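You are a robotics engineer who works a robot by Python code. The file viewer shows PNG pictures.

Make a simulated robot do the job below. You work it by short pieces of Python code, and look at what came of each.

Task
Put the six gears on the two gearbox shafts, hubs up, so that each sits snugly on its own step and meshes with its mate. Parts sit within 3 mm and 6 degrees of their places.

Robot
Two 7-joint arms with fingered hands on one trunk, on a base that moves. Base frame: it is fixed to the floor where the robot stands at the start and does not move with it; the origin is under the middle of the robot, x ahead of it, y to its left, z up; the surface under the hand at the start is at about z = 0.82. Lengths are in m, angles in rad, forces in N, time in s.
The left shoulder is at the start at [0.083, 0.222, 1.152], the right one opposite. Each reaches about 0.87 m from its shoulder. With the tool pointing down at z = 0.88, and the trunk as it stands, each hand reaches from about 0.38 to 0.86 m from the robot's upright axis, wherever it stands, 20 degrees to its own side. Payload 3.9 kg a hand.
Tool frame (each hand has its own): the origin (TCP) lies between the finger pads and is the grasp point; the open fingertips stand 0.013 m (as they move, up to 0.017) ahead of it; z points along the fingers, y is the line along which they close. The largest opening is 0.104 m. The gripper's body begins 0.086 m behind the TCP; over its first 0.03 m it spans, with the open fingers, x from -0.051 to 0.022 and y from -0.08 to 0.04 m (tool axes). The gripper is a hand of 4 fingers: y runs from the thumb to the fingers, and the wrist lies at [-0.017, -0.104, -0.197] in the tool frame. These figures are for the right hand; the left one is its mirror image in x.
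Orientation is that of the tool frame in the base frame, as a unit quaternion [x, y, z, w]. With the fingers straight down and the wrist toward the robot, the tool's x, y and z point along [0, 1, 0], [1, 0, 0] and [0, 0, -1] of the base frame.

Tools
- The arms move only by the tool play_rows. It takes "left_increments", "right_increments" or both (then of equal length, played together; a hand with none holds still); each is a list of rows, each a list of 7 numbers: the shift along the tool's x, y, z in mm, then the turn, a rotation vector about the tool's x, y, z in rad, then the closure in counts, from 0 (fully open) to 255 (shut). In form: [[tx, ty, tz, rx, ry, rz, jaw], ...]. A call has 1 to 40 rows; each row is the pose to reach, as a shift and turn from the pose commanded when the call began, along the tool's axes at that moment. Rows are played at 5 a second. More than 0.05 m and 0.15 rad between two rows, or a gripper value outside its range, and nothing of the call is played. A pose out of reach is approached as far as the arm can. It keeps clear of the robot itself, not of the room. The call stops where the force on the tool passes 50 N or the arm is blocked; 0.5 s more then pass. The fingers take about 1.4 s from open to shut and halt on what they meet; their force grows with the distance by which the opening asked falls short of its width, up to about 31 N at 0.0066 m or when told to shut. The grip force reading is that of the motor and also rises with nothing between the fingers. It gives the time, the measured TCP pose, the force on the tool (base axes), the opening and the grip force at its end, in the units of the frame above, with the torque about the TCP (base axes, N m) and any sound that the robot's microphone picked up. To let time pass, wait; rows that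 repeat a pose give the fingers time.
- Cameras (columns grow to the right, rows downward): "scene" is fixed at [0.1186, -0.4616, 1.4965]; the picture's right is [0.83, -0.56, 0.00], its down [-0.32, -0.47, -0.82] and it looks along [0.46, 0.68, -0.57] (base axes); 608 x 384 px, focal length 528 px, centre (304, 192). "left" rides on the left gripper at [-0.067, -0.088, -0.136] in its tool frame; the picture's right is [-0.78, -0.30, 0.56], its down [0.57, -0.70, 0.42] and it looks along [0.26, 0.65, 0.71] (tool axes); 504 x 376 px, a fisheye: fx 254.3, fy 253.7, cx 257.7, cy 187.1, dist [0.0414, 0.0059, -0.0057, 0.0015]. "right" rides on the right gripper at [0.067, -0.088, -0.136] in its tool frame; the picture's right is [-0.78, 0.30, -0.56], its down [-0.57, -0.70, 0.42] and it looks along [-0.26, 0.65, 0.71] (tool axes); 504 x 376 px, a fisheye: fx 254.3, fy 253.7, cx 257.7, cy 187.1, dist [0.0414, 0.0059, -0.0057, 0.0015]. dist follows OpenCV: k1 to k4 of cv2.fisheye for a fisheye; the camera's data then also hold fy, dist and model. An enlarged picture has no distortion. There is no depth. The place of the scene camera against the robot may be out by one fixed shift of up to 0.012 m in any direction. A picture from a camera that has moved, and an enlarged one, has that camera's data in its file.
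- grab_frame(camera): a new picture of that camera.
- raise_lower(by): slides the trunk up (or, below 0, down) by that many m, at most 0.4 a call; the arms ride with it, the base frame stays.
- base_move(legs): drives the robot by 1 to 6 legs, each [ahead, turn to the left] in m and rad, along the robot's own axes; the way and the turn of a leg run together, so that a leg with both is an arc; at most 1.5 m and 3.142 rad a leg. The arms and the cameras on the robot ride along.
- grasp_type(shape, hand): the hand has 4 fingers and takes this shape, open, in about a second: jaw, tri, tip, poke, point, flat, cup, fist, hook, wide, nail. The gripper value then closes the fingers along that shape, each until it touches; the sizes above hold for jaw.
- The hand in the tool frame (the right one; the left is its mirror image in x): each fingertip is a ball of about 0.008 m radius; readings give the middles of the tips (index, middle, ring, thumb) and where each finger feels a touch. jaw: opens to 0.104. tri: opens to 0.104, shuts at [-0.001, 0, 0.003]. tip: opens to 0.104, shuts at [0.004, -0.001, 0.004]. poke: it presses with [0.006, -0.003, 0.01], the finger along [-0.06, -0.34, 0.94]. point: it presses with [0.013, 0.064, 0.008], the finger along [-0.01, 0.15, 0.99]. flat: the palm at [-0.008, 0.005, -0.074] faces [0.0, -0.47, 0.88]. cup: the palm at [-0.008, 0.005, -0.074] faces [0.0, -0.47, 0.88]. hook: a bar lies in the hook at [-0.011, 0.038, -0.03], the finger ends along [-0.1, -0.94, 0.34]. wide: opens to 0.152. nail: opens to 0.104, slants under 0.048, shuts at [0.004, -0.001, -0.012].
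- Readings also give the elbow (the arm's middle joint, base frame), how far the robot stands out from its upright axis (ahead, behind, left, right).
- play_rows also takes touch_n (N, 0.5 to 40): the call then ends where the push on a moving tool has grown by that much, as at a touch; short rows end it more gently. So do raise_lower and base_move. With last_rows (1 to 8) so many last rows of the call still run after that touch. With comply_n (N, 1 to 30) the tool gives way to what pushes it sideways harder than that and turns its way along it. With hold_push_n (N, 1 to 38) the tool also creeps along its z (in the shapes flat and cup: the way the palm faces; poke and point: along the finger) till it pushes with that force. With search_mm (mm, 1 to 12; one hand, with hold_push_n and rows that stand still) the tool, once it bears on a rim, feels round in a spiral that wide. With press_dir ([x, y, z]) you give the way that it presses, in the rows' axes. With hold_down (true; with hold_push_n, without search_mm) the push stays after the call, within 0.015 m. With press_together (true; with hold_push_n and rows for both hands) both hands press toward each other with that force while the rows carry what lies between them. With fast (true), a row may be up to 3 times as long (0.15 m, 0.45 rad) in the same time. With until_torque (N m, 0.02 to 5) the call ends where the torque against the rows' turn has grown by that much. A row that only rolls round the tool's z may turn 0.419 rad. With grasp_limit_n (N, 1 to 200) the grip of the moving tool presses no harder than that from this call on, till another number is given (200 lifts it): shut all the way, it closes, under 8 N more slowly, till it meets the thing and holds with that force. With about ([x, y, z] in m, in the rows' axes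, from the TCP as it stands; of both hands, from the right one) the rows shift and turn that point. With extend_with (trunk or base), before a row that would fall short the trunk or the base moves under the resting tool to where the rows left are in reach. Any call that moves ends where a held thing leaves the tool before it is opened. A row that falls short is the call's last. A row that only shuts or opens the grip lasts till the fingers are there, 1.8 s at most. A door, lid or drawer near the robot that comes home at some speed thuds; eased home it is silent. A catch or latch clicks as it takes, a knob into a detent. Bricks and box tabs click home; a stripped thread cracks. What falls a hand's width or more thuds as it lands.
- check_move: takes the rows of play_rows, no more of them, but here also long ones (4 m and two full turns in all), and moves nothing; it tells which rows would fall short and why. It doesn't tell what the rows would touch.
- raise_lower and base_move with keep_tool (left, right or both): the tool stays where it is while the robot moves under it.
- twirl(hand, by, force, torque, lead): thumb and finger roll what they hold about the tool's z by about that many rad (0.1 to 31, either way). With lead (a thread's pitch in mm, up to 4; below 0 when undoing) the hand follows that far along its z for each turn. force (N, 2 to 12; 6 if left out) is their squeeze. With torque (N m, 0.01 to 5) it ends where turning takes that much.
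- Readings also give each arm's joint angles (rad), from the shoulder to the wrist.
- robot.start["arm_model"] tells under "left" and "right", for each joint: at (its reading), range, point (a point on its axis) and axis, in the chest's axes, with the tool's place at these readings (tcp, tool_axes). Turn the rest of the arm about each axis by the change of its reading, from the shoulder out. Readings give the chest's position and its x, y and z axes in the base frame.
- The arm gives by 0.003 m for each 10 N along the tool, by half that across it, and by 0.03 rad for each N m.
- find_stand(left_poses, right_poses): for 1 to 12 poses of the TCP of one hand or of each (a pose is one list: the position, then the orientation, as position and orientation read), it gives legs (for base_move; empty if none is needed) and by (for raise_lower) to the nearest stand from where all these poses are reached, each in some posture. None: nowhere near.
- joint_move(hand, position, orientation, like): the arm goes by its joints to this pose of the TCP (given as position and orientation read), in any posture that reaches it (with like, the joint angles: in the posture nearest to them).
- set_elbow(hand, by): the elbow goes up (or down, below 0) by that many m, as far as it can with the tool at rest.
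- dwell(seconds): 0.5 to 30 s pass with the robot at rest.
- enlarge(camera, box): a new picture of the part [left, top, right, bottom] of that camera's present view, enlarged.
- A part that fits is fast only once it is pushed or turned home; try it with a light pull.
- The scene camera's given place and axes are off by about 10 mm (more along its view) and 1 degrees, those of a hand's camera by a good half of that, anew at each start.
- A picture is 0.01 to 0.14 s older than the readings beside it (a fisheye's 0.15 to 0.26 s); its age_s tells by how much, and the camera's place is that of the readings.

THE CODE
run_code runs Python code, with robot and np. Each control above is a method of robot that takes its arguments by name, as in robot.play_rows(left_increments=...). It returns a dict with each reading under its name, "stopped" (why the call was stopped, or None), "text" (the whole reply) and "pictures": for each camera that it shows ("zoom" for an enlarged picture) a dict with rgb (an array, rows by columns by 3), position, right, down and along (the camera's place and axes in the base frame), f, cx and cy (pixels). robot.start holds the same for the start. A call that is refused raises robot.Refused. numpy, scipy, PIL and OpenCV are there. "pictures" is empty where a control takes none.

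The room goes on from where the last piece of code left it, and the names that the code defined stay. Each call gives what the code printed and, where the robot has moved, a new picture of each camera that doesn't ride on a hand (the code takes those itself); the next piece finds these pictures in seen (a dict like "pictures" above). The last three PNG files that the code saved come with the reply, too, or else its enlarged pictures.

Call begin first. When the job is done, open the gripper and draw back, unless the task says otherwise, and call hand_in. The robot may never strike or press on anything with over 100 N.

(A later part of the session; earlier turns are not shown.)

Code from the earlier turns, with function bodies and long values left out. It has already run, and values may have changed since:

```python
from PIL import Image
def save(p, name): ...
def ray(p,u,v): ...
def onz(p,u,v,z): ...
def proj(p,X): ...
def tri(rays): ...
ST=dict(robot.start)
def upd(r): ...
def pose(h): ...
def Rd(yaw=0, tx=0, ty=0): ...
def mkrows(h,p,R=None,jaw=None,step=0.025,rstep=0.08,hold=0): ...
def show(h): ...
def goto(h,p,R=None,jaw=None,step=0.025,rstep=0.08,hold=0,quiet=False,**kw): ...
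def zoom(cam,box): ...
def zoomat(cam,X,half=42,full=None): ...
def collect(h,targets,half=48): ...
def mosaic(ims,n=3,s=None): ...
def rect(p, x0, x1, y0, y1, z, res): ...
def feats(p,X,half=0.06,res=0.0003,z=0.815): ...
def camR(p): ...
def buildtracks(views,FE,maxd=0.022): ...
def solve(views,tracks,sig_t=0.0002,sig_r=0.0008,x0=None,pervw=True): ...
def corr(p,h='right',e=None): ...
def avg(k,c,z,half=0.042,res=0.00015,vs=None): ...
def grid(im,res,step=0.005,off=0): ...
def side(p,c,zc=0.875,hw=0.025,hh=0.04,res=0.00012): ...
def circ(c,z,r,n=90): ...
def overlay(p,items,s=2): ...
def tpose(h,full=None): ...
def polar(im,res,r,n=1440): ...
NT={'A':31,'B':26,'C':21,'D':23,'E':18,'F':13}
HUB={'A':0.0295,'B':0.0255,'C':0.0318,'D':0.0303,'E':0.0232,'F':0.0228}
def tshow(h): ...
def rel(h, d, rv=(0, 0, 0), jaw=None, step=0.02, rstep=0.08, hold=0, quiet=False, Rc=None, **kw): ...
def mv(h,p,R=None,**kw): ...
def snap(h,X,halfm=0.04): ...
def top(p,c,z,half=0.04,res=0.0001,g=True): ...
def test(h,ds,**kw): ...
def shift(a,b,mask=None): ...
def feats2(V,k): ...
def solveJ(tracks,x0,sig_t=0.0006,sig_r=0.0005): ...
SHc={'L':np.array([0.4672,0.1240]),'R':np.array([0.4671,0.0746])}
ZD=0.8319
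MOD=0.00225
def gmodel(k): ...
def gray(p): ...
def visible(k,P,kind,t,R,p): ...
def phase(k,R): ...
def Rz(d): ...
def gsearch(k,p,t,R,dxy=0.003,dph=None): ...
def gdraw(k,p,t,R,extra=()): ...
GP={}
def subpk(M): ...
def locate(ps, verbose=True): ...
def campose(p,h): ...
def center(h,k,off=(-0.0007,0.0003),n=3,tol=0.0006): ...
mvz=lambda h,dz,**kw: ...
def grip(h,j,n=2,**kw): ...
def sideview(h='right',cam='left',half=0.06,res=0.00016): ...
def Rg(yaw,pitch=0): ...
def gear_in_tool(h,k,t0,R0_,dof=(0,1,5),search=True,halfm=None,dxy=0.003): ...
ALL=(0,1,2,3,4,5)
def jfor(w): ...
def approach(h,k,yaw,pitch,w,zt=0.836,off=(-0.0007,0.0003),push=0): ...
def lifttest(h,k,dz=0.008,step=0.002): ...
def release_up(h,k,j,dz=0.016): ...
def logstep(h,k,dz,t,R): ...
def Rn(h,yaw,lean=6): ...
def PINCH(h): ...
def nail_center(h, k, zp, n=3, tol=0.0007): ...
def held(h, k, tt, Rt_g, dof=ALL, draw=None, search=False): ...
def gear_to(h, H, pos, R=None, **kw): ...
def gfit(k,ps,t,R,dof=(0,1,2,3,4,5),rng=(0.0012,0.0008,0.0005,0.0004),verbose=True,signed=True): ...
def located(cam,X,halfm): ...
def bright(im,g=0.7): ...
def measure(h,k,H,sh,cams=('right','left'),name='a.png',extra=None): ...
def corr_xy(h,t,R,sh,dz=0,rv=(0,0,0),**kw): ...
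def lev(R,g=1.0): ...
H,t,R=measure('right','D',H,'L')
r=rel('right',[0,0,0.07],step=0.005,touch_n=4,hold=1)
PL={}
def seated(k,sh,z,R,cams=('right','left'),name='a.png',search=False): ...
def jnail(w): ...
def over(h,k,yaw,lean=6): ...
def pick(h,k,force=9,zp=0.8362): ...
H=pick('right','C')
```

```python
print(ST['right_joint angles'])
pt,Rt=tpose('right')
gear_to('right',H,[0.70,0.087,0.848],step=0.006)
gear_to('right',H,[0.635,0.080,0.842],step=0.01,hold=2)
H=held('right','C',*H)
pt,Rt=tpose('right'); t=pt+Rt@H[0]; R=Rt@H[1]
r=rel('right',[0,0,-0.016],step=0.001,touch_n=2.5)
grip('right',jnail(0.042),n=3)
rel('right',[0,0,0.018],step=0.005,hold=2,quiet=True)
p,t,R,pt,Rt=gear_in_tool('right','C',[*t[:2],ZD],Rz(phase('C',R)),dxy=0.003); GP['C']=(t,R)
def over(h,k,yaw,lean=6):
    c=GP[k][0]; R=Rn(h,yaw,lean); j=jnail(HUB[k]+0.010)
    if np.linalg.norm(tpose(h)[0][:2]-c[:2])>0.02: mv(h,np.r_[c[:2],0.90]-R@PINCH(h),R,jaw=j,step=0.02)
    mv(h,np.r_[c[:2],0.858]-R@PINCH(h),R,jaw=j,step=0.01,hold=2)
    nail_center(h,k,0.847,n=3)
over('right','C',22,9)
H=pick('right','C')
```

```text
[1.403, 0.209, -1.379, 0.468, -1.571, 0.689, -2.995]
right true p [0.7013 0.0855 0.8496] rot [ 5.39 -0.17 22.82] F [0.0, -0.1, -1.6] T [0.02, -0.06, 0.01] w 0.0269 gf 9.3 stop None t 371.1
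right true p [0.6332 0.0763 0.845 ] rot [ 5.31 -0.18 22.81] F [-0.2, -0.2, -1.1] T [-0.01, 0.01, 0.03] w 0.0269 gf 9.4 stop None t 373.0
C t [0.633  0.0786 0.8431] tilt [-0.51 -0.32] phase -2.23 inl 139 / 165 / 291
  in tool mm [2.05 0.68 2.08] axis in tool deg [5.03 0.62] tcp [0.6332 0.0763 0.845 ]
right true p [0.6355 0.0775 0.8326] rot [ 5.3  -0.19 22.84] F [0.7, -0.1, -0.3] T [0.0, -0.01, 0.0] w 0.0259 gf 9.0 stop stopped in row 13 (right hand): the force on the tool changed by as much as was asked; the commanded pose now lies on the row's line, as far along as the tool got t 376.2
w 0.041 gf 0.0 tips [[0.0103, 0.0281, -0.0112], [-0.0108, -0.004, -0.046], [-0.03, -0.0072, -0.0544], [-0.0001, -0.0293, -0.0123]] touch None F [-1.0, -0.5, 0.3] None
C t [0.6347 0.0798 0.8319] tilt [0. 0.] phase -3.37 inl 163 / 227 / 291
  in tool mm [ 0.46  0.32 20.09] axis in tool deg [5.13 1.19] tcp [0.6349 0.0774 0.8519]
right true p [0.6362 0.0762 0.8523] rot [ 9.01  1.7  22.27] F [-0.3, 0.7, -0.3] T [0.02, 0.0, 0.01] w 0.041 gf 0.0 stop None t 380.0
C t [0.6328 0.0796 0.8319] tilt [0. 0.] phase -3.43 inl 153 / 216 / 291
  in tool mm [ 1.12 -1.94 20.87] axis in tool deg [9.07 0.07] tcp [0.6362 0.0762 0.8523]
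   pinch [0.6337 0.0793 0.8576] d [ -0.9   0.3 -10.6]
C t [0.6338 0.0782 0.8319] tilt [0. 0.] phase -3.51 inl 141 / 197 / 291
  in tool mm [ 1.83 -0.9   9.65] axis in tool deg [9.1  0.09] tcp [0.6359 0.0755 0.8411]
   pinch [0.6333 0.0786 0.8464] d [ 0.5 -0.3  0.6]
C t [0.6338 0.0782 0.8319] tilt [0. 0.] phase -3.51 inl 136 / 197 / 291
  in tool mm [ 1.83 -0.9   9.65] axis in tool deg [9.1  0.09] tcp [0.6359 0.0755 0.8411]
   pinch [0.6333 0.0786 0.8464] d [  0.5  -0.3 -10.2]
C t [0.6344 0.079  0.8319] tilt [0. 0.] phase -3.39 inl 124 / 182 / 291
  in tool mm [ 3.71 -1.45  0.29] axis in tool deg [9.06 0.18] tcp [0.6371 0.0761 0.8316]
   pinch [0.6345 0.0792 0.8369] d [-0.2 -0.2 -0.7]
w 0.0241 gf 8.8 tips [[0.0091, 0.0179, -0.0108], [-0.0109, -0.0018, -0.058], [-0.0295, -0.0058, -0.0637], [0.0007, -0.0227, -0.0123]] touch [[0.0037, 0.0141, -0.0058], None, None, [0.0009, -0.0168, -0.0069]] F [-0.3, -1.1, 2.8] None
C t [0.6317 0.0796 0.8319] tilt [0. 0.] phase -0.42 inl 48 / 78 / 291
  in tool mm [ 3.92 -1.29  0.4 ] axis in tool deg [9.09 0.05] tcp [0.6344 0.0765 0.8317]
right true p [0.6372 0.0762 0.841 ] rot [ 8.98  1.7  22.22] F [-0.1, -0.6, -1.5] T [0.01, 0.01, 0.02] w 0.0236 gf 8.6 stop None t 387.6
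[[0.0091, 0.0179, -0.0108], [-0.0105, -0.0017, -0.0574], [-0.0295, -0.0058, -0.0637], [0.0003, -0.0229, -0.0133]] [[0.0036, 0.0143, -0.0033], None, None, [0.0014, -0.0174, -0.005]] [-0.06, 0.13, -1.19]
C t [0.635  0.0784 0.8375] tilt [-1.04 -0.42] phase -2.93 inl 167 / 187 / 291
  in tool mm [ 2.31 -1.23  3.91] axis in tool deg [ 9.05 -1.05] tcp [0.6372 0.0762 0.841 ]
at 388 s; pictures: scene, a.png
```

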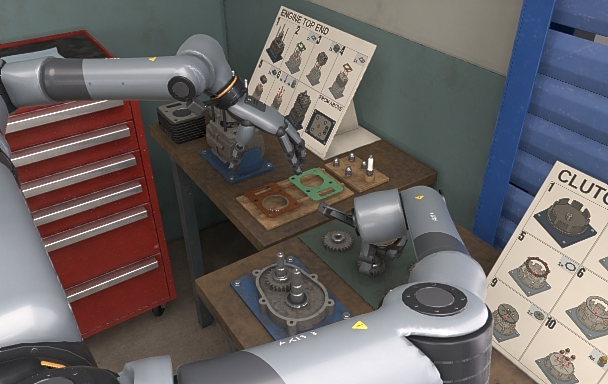

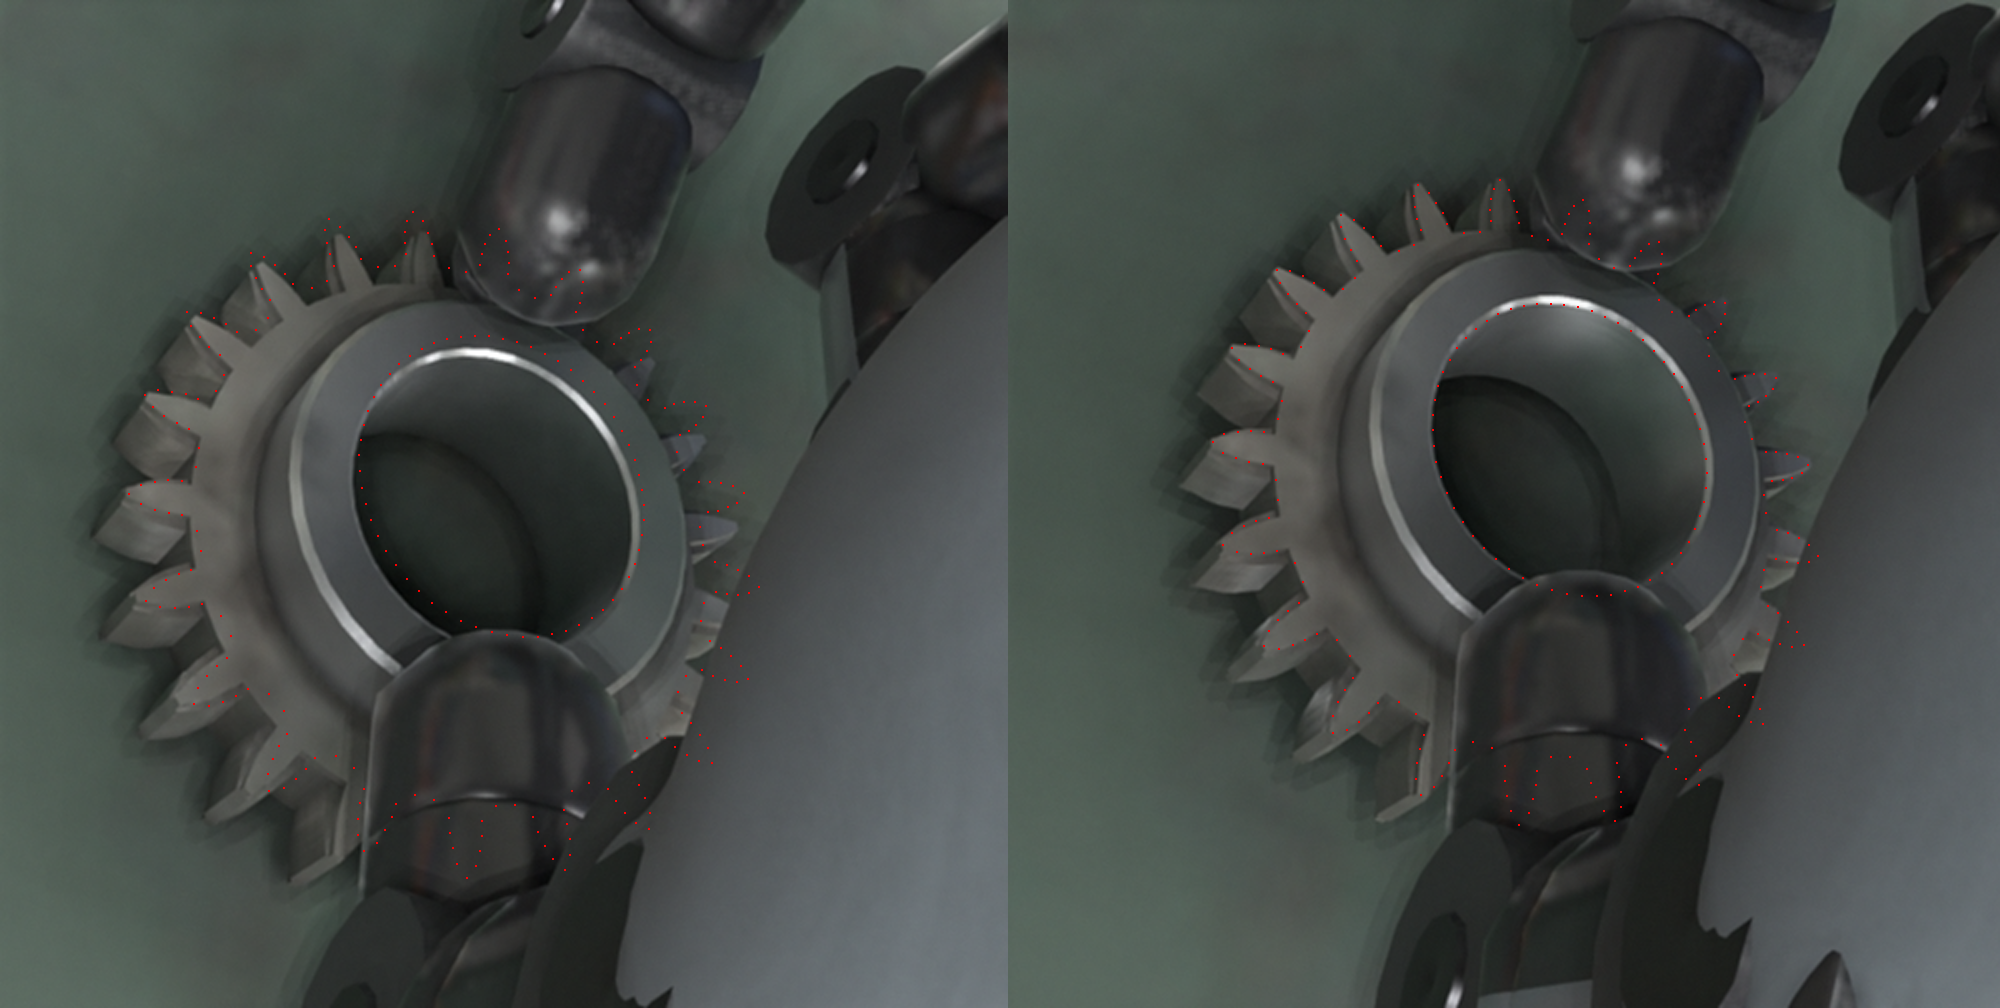

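```python
def mesh_err(k,R,sh,mate):
    # turn (deg, about +z) that gear k on shaft sh needs to mesh with its seated mate
    so='L' if sh=='R' else 'R'; d=SHc[sh]-SHc[so]; th=np.degrees(np.arctan2(d[1],d[0]))
    a=(phase(mate,PL[mate][1])-th)*NT[mate]/360; b=(phase(k,R)-th-180)*NT[k]/360
    return (((0.5-a-b)+0.5)%1-0.5)*360/NT[k]
def carry(h,k,H,sh,mate=None,yaw=0):
    rel(h,[0,0,0.045],step=0.008)
    pt,Rt=tpose(h); R=Rz(yaw)@Rt
    if mate:
        e_=mesh_err(k,R@H[1],sh,mate); print('turn',e_); R=Rz(e_)@R
    gear_to(h,H,[0.55,SHc[sh][1],0.937],R,step=0.01)
    gear_to(h,H,[*SHc[sh],0.932],R,step=0.01,hold=2)
    return held(h,k,*H)
def align(h,k,H,t,R,sh,mate=None,dz=0,g=0.8):
    rv=lev(R,g)
    if mate: rv=rv+np.array([0,0,np.radians(mesh_err(k,R,sh,mate))])
    pt,Rt=tpose(h); m=t-0.008*R[:,2]
    arm=Rt@H[0]-0.008*R[:,2]
    d=np.r_[SHc[sh]-m[:2],dz]-np.cross(rv,arm)
    rel(h,d,rv,step=0.003,rstep=0.03,hold=2,quiet=True)
H=carry('right','C',H,'R','D')
H,t,R=measure('right','C',H,'R'); print('mesh',mesh_err('C',R,'R','D'))
align('right','C',H,t,R,'R','D',-0.005)
H,t,R=measure('right','C',H,'R'); print('mesh',mesh_err('C',R,'R','D'))
```

```text
right true p [0.6373 0.0758 0.8867] rot [ 9.02  1.72 22.2 ] F [-0.2, 0.2, -2.2] T [0.01, -0.01, 0.01] w 0.0236 gf 8.7 stop None t 389.3
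turn -0.8329747834901775
right true p [0.5518 0.073  0.9414] rot [ 8.91  1.9  21.35] F [-0.6, -0.5, -0.6] T [0.01, 0.01, 0.01] w 0.0236 gf 9.1 stop None t 391.9
right true p [0.4692 0.0733 0.9354] rot [ 9.03  1.85 21.37] F [0.5, 0.7, -0.7] T [0.0, -0.03, 0.0] w 0.0236 gf 9.4 stop None t 394.1
C t [0.467  0.0757 0.9319] tilt [-0.54 -0.73] phase -3.9 inl 112 / 132 / 291
  in tool mm [ 2.41 -1.23  3.85] axis in tool deg [ 8.65 -0.91] tcp [0.4692 0.0733 0.9354]
locate [ 0.79 -1.24 -0.21] lugs [0, 1, 3, 5] res mm [-0.    0.07  0.02 -0.01 -0.   -0.1  -0.02  0.03]
locate [ 0.11  0.26 -0.32] lugs [0, 1, 2, 0, 2, 3, 5] res mm [-0.02  0.05  0.   -0.02 -0.01  0.01 -0.02  0.02 -0.02  0.02  0.05 -0.03  0.02 -0.06]
C t [0.4674 0.0744 0.9328] tilt [-0.95  0.31] phase -4.0 inl 308 / 393 / 582
bottom z 0.9229 offset mm [ 0.42 -0.3 ] hubtop offset [ 0.12 -0.2 ] in tool [ 2.69 -1.66  2.77]
mesh 0.22004788356907415
locate [ 1.24 -0.38 -0.17] lugs [0, 1, 3, 5] res mm [-0.04  0.09 -0.06  0.    0.01 -0.1   0.09  0.01]
locate [ 0.11 -0.21 -0.56] lugs [0, 1, 2, 0, 2, 3, 5] res mm [-0.    0.01  0.03 -0.03  0.03 -0.03 -0.04  0.05 -0.04  0.06  0.01 -0.    0.01 -0.05]
C t [0.4669 0.0747 0.9272] tilt [0.07 0.27] phase -3.74 inl 334 / 401 / 582
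bottom z 0.9172 offset mm [-0.19  0.06] hubtop offset [-0.17  0.15] in tool [ 2.62 -1.48  3.14]
mesh -0.04121620066810193
at 395 s; pictures: scene, a.png
```

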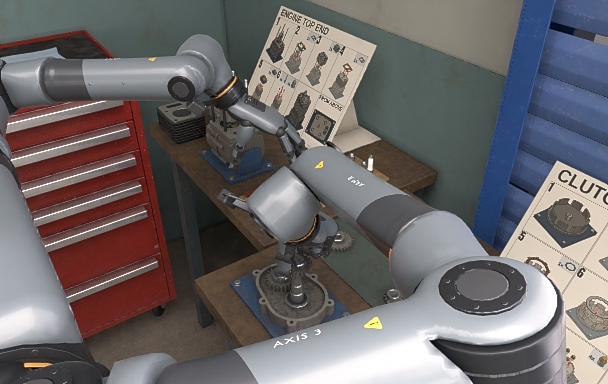

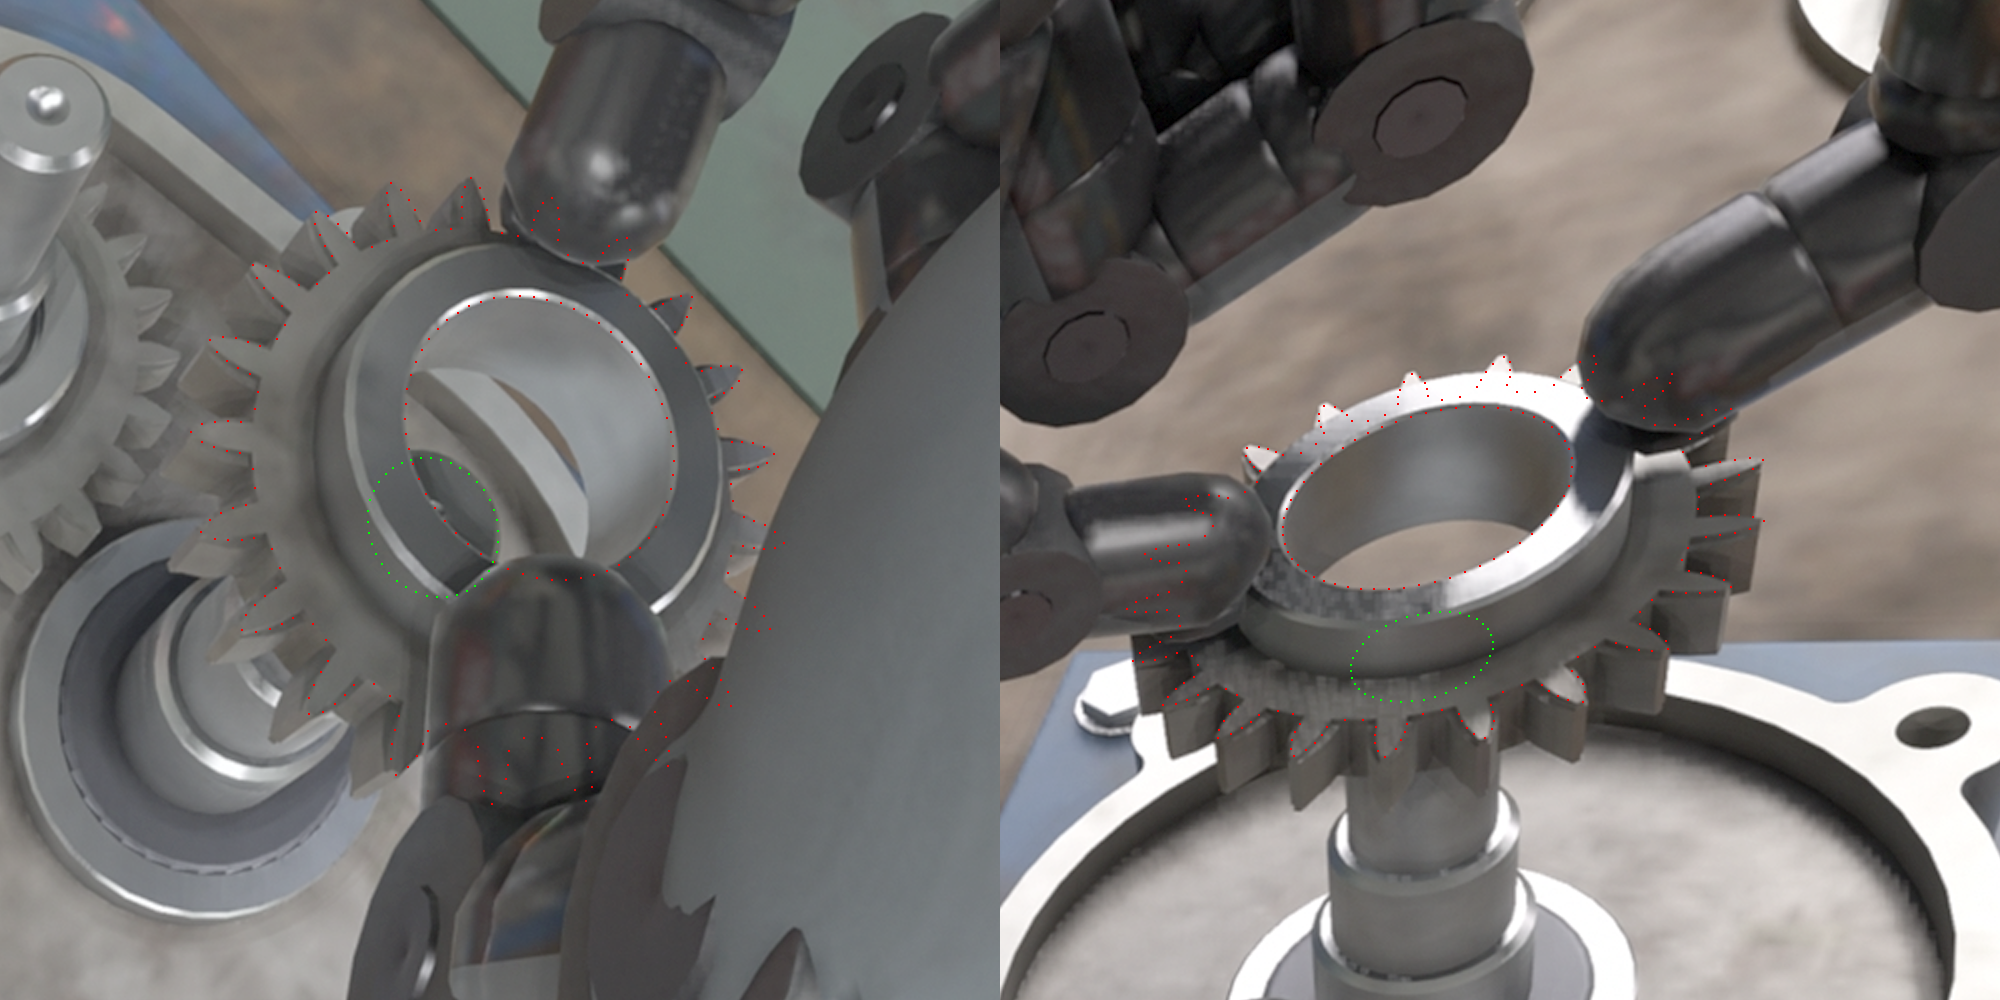

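```python
def good(k,t,R,sh,mate,tol=0.0005):
    off=np.linalg.norm((t-0.009*R[:,2])[:2]-SHc[sh]); tl=np.degrees(np.linalg.norm(R[:2,2])); me=mesh_err(k,R,sh,mate) if mate else 0
    print('off %.2f tilt %.2f mesh %.2f'%(off*1000,tl,me))
    return off<tol and tl<1.0 and abs(np.radians(me))*MOD*NT[k]/2<0.0004
def settle(h,k,H,sh,mate=None,n=3,tol=0.0005):
    for i in range(n):
        H,t,R=measure(h,k,H,sh)
        if good(k,t,R,sh,mate,tol) or i==n-1: break
        align(h,k,H,t,R,sh,mate)
    return H,t,R
r=rel('right',[0,0,0.900-t[2]],step=0.003,touch_n=2.5,hold=1)
if not r['stopped']:
    H,t,R=settle('right','C',H,'R','D',tol=0.0008)
    r=rel('right',[0,0,0.880-t[2]],step=0.003,touch_n=2.5,hold=1); print(r.get('right_touch'))
    H,t,R=settle('right','C',H,'R','D')
```

```text
right true p [0.4695 0.0739 0.9035] rot [ 9.28  2.36 21.42] F [0.2, -0.2, -1.6] T [0.01, -0.02, -0.01] w 0.0233 gf 9.1 stop None t 397.5
locate [ 0.1  -1.65  0.78] lugs [0, 1, 3, 5] res mm [-0.08  0.06  0.    0.    0.04 -0.06  0.02  0.01]
locate [ 0.11  0.1  -0.23] lugs [0, 1, 2, 0, 2, 3, 5] res mm [ 0.    0.02  0.04 -0.05  0.01 -0.01 -0.03  0.06 -0.03  0.04  0.   -0.02  0.   -0.04]
C t [0.4671 0.0748 0.9015] tilt [0.39 0.62] phase -3.8 inl 332 / 413 / 582
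bottom z 0.8915 offset mm [-0.09  0.06] hubtop offset [0.03 0.25] in tool [ 2.7  -1.4   3.33]
off 0.11 tilt 0.73 mesh 0.03
right true p [0.4685 0.0729 0.8818] rot [ 9.21  2.45 21.44] F [0.0, -0.2, -2.4] T [0.02, -0.01, 0.02] w 0.0233 gf 8.7 stop None t 399.5
[[0.0034, 0.0152, -0.004], None, None, [0.0011, -0.017, -0.0045]]
locate [ 1.75 -0.05  1.15] lugs [0, 1, 3, 5] res mm [-0.17  0.07 -0.06  0.01  0.05 -0.06  0.14 -0.01]
locate [ 0.1   0.15 -0.26] lugs [0, 1, 2, 0, 2, 3, 5] res mm [ 0.02  0.    0.03 -0.05  0.05 -0.02 -0.01  0.04 -0.01  0.02 -0.02 -0.05 -0.05  0.05]
C t [0.4676 0.0753 0.8802] tilt [0.56 0.64] phase -3.87 inl 264 / 382 / 582
bottom z 0.8702 offset mm [0.41 0.62] hubtop offset [0.59 0.82] in tool [ 2.79 -1.51  3.28]
off 0.76 tilt 0.85 mesh 0.09
locate [ 0.29  0.   -1.21] lugs [0, 1, 3, 5] res mm [-0.02  0.06 -0.05  0.01  0.02 -0.09  0.05  0.  ]
locate [ 0.19  0.2  -0.27] lugs [0, 1, 2, 0, 2, 3, 5] res mm [-0.01  0.03  0.   -0.02  0.02 -0.03  0.    0.01  0.02 -0.01 -0.   -0.05 -0.04  0.09]
C t [0.4664 0.0742 0.8788] tilt [0.21 0.15] phase -3.84 inl 318 / 394 / 582
bottom z 0.8688 offset mm [-0.71 -0.4 ] hubtop offset [-0.64 -0.35] in tool [ 2.62 -1.36  3.07]
off 0.81 tilt 0.26 mesh 0.06
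locate [ 0.77  0.25 -0.26] lugs [0, 1, 3, 5] res mm [-0.14  0.06 -0.06  0.03  0.06 -0.05  0.1  -0.04]
locate [ 0.08  0.34 -0.26] lugs [0, 1, 2, 0, 2, 3, 5] res mm [ 0.03 -0.    0.03 -0.05  0.06 -0.03 -0.01  0.04 -0.01  0.   -0.02 -0.06 -0.1   0.13]
C t [0.4671 0.0747 0.8789] tilt [ 0.36 -0.01] phase -3.92 inl 318 / 387 / 582
bottom z 0.8689 offset mm [-0.07  0.13] hubtop offset [0.04 0.13] in tool [ 2.66 -1.45  3.01]
off 0.15 tilt 0.36 mesh 0.14
at 401 s; pictures: scene, a.png
```

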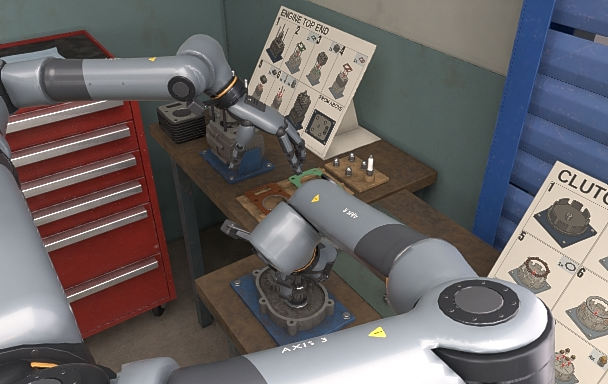

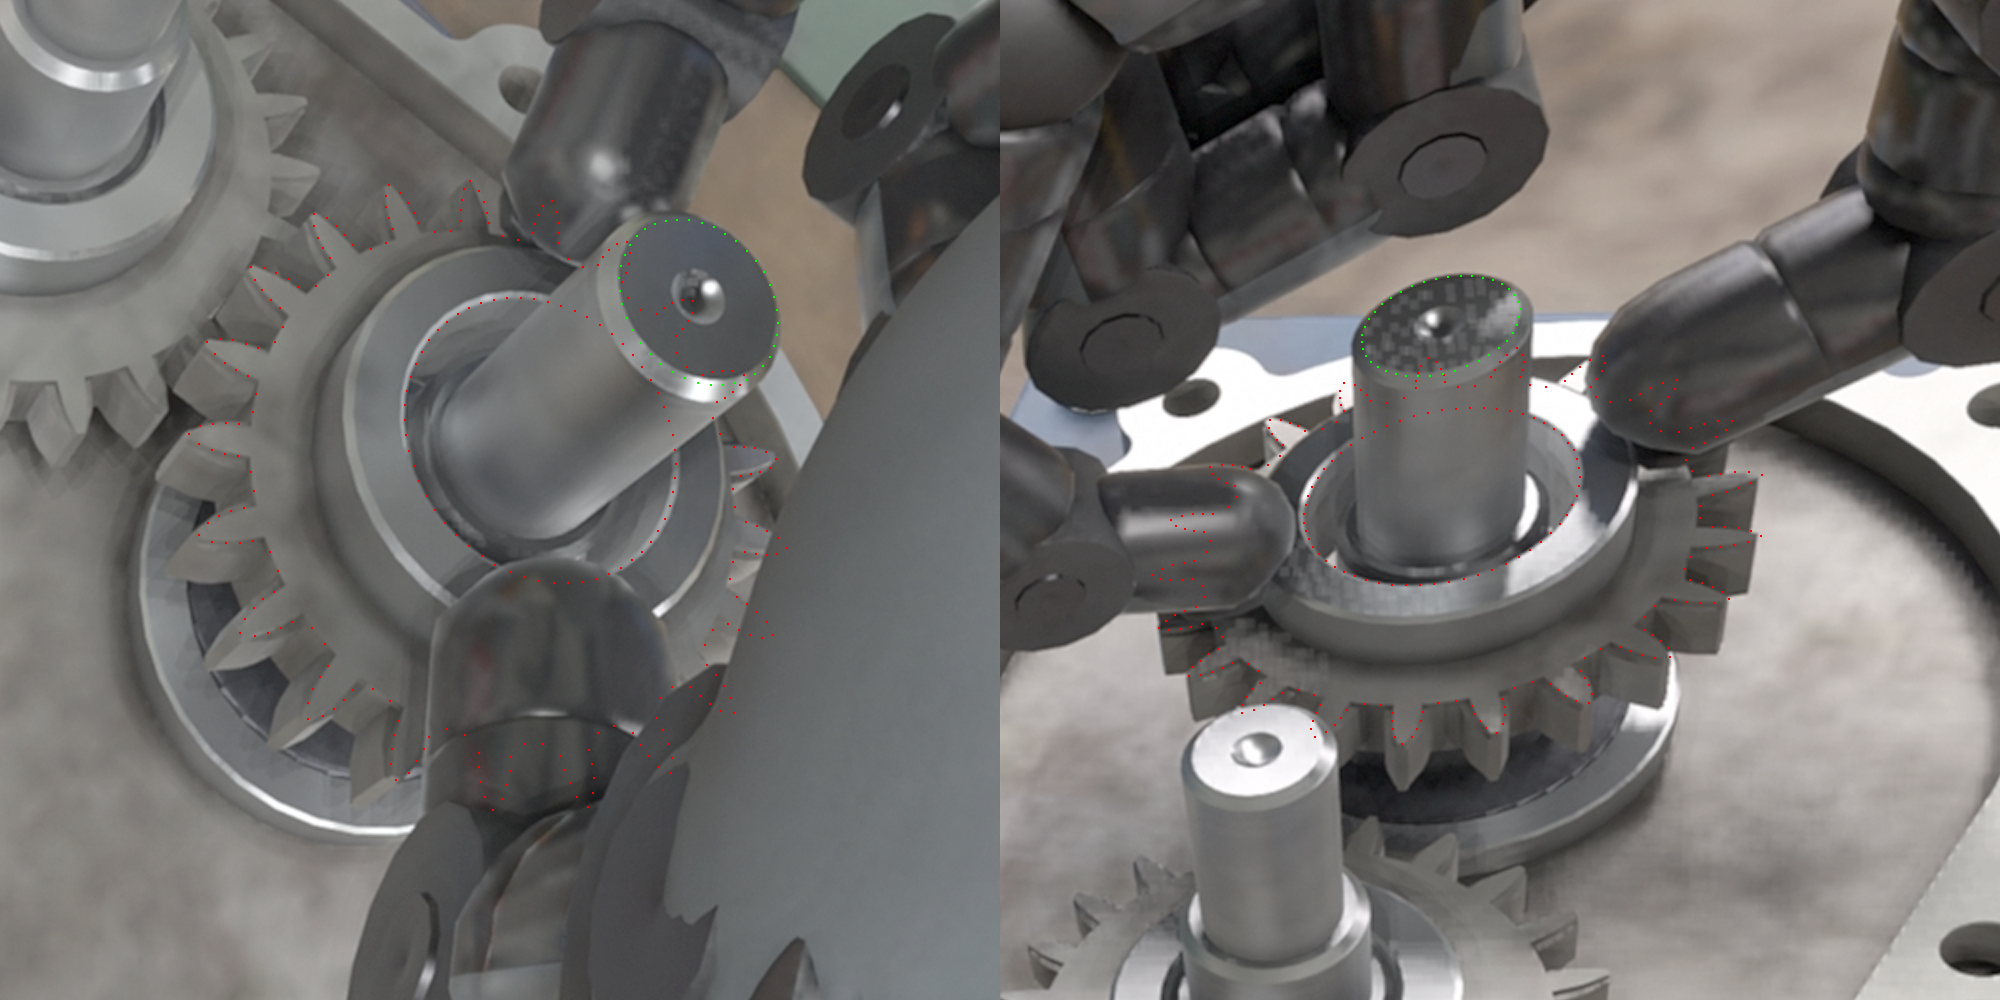

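```python
r=rel('right',[0,0,-0.023],step=0.0015,touch_n=3); print(r.get('right_touch'))
H,t,R=measure('right','C',H,'R')
```

```text
right true p [0.4684 0.0721 0.8614] rot [ 9.96  1.74 21.42] F [-0.2, -0.7, 0.3] T [0.02, -0.02, 0.0] w 0.0232 gf 8.5 stop stopped in row 16 (right hand): the force on the tool changed by as much as was asked; the commanded pose now lies on the row's line, as far along as the tool got t 404.7
[[0.0045, 0.0151, -0.0037], None, None, [0.0011, -0.0171, -0.0054]]
locate [ 1.01  0.55 -0.08] lugs [0, 1, 3, 5] res mm [ 0.01  0.    0.04  0.02  0.02 -0.07 -0.13  0.03]
locate [ 0.15  0.25 -0.33] lugs [0, 1, 2, 0, 2, 3] res mm [-0.02  0.04 -0.   -0.02  0.02  0.01 -0.02  0.01  0.    0.02  0.02 -0.07]
C t [0.467  0.0751 0.8588] tilt [ 0.71 -0.07] phase -4.14 inl 283 / 345 / 582
bottom z 0.8488 offset mm [-0.24  0.49] hubtop offset [-0.02  0.47] in tool [ 2.69 -1.36  3.03]
at 405 s; pictures: scene, a.png
```

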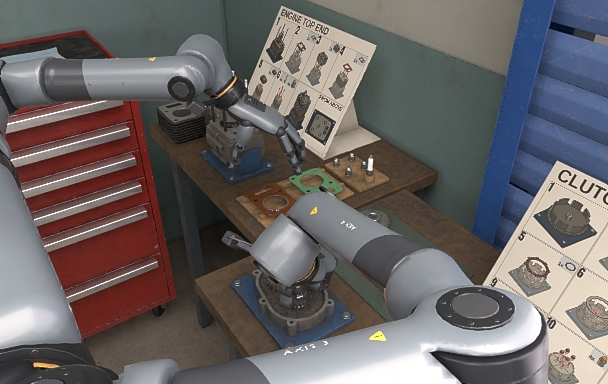

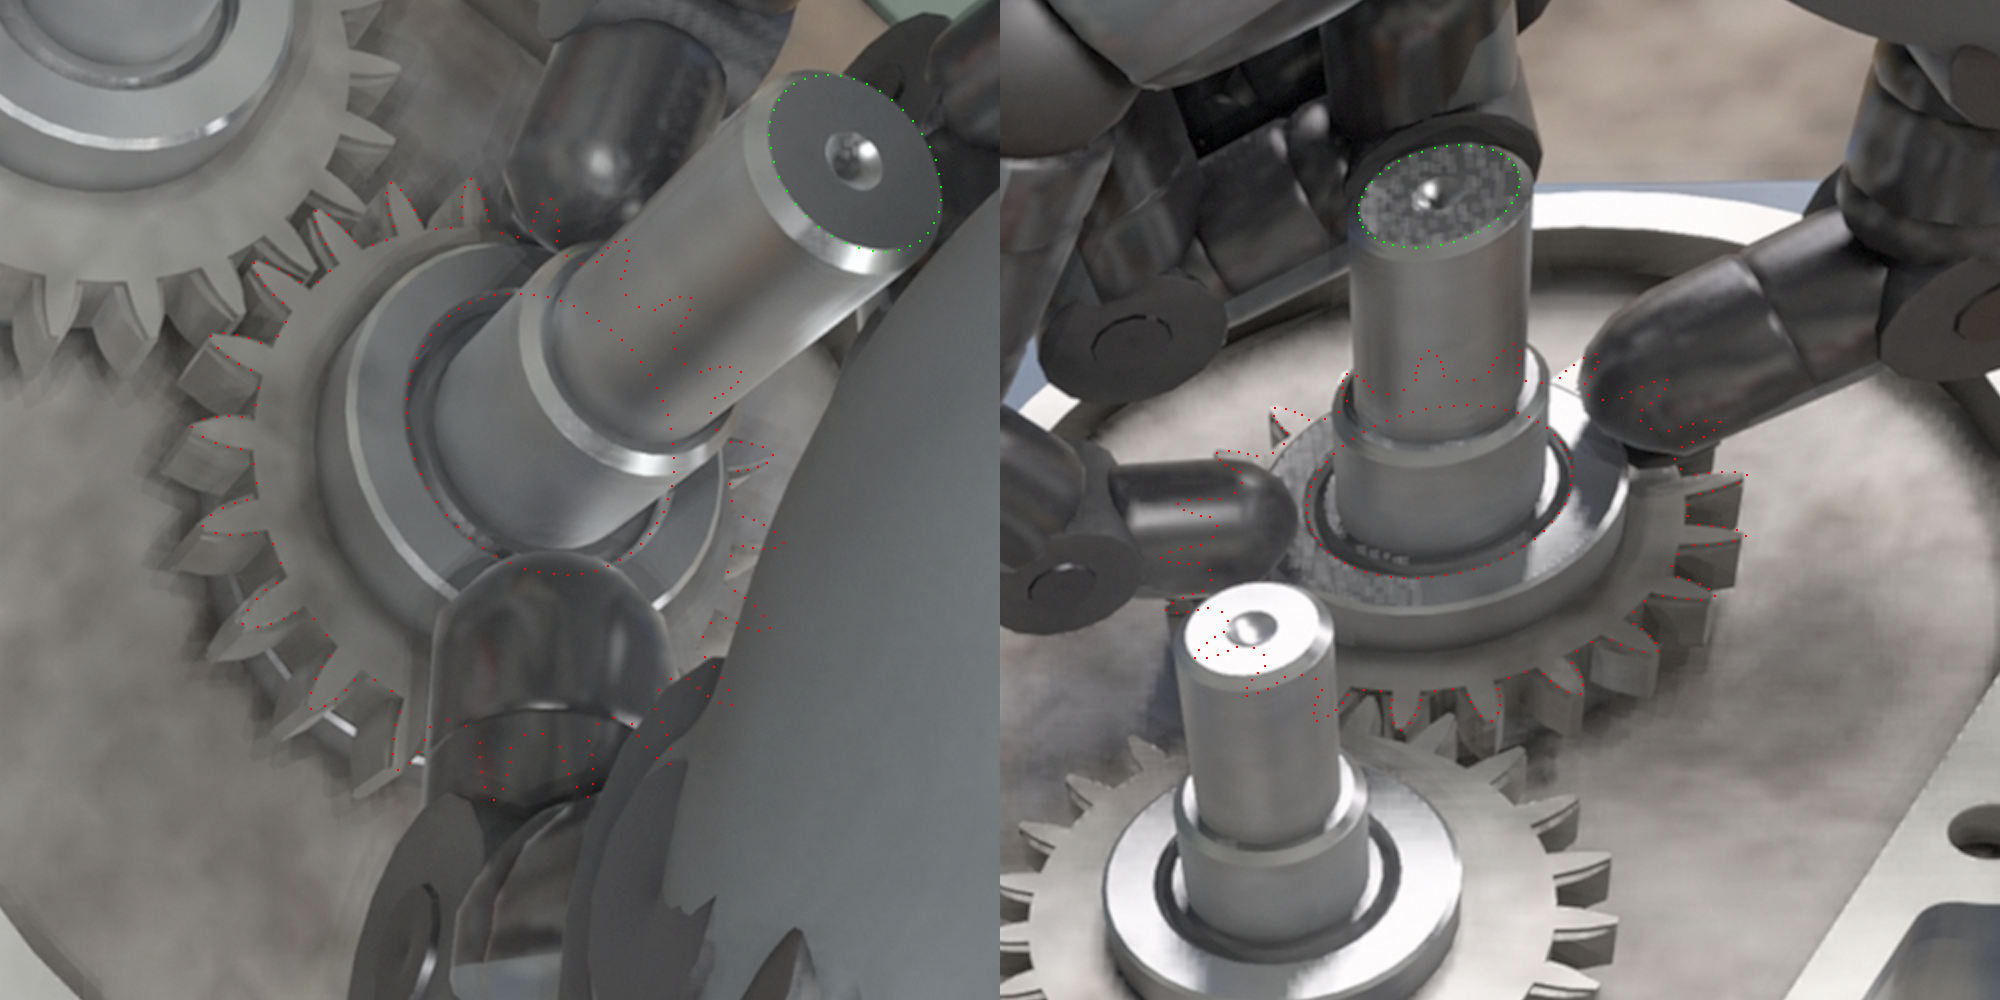

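```python
grip('right',156,n=3)
r=rel('right',[0,0,0.072],step=0.005,touch_n=4,hold=1)
seated('C','R',0.849,R,name='b.png'); seated('D','L',0.849,PL['D'][1],name=None)
if not r['stopped']:
    mv('right',[0.57,0.03,0.935],Rn('right',22,7))
    over('right','F',22,7)
    H=pick('right','F',force=7); print(ST['right_joint angles'])
```

```text
w 0.0405 gf 0.1 tips [[0.0099, 0.0268, -0.0109], [-0.0115, -0.0036, -0.0461], [-0.0304, -0.0069, -0.054], [0.0004, -0.0293, -0.0136]] touch None F [-0.1, -0.3, -0.3] None
right true p [0.4687 0.0719 0.9318] rot [ 9.91  1.79 21.46] F [-0.7, -0.7, -0.1] T [-0.02, -0.01, 0.0] w 0.0405 gf 0.1 stop None t 409.8
locate [1.14 0.62 0.05] lugs [0, 1, 2, 3, 5] res mm [-0.01  0.03 -0.02 -0.   -0.02  0.06  0.   -0.1   0.03 -0.02]
locate [ 0.18  0.36 -0.43] lugs [0, 1, 2, 0, 2, 3, 4, 5] res mm [-0.01  0.05  0.01 -0.   -0.   -0.01 -0.    0.03 -0.02  0.01  0.05 -0.05 -0.04 -0.    0.02 -0.03]
C t [0.4671 0.0751 0.859 ] tilt [-0.12  0.03] phase -4.12 inl 379 / 434 / 582
offset [-0.01  0.52] bottom 0.849
locate [1.14 0.62 0.05] lugs [0, 1, 2, 3, 5] res mm [-0.01  0.03 -0.02 -0.   -0.01  0.06  0.   -0.1   0.03 -0.02]
locate [ 0.18  0.36 -0.43] lugs [0, 1, 2, 0, 2, 3, 4, 5] res mm [-0.01  0.05  0.01 -0.01 -0.01 -0.01 -0.    0.03 -0.02  0.01  0.05 -0.04 -0.04 -0.01  0.02 -0.03]
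D t [0.4671 0.1244 0.8589] tilt [0.3  0.14] phase 3.11 inl 451 / 519 / 626
offset [-0.07  0.39] bottom 0.8489
right true p [0.5704 0.0327 0.9359] rot [ 7.08  1.47 22.05] F [0.7, 0.7, 0.5] T [0.0, 0.0, -0.02] w 0.0405 gf 0.0 stop None t 411.3
right true p [ 0.6187 -0.0089  0.8954] rot [ 6.59  1.13 22.06] F [-0.2, 0.3, 0.1] T [-0.01, 0.0, -0.01] w 0.0332 gf 0.1 stop None t 412.6
right true p [ 0.6179 -0.0074  0.8552] rot [ 6.89  1.52 22.18] F [1.0, 0.0, 1.2] T [-0.02, 0.0, 0.01] w 0.0338 gf 0.0 stop None t 414.1
F t [ 0.617  -0.004   0.8321] tilt [0.03 0.01] phase -2.89 inl 106 / 118 / 203
  in tool mm [ 0.67  0.52 23.34] axis in tool deg [ 6.99 -0.13] tcp [ 0.6179 -0.0074  0.8552]
   pinch [ 0.6153 -0.0041  0.8604] d [  1.7   0.2 -13.4]
F t [ 0.6151 -0.0033  0.8321] tilt [0.03 0.01] phase -3.32 inl 71 / 102 / 203
  in tool mm [ 3.87 -2.09  8.39] axis in tool deg [ 6.98 -0.09] tcp [ 0.6189 -0.007   0.84  ]
   pinch [ 0.6162 -0.0038  0.8451] d [-1.2  0.5  1.9]
F t [ 0.6141 -0.0041  0.8321] tilt [0.03 0.01] phase -3.2 inl 67 / 95 / 203
  in tool mm [ 1.63 -1.47  9.19] axis in tool deg [ 7.04 -0.21] tcp [ 0.6165 -0.0061  0.8411]
   pinch [ 0.6139 -0.0028  0.8462] d [ 0.2 -1.3  0.8]
F t [ 0.6158 -0.0025  0.8321] tilt [0.03 0.01] phase -3.15 inl 77 / 104 / 203
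  in tool mm [ 2.91 -0.93 11.16] axis in tool deg [ 6.94 -0.  ] tcp [ 0.6182 -0.0061  0.8429]
   pinch [ 0.6156 -0.0029  0.848 ] d [  0.2   0.3 -11.8]
F t [ 0.6144 -0.004   0.8321] tilt [0.03 0.01] phase -3.4 inl 85 / 110 / 203
  in tool mm [ 4.92 -1.34  0.04] axis in tool deg [ 7.08 -0.05] tcp [ 0.6175 -0.008   0.8316]
   pinch [ 0.6149 -0.0047  0.8367] d [-0.5  0.8 -0.5]
F t [ 0.6145 -0.0038  0.8321] tilt [0.03 0.01] phase -3.61 inl 76 / 108 / 203
  in tool mm [ 4.55 -1.18 -1.63] axis in tool deg [ 6.96 -0.06] tcp [ 0.6173 -0.0074  0.83  ]
   pinch [ 0.6146 -0.0041  0.8351] d [-0.1  0.3  1.1]
w 0.0171 gf 6.8 tips [[0.0077, 0.0143, -0.0119], [-0.0114, -0.0029, -0.0561], [-0.0301, -0.0053, -0.0624], [0.0012, -0.0189, -0.0132]] touch [[0.0044, 0.0095, -0.0057], None, None, [0.0014, -0.0127, -0.0059]] F [0.8, 0.3, 1.9] None
F t [ 0.6131 -0.0049  0.8321] tilt [0.03 0.01] phase -1.86 inl 81 / 92 / 203
  in tool mm [ 2.95 -2.23  0.83] axis in tool deg [ 7.   -0.01] tcp [ 0.6163 -0.0068  0.8326]
right true p [ 0.6181 -0.0061  0.8401] rot [ 6.92  1.47 22.05] F [0.0, -1.3, -0.7] T [0.03, 0.02, -0.03] w 0.0166 gf 6.7 stop None t 424.6
[[0.0077, 0.0143, -0.0119], [-0.0115, -0.0016, -0.0554], [-0.0299, -0.0044, -0.0636], [0.0012, -0.0189, -0.0132]] [[0.0041, 0.0089, -0.0054], None, None, [0.0006, -0.0126, -0.0062]] [0.08, -0.12, -0.29]
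F t [ 0.6147 -0.0042  0.8394] tilt [-0.37  0.18] phase -2.92 inl 77 / 86 / 203
  in tool mm [ 3.   -2.49  1.02] axis in tool deg [ 7.31 -0.39] tcp [ 0.6181 -0.0061  0.8401]
[1.405, 0.826, -1.552, 1.426, -1.829, 0.649, -2.424]
at 425 s; pictures: scene, b.png, a.png
```

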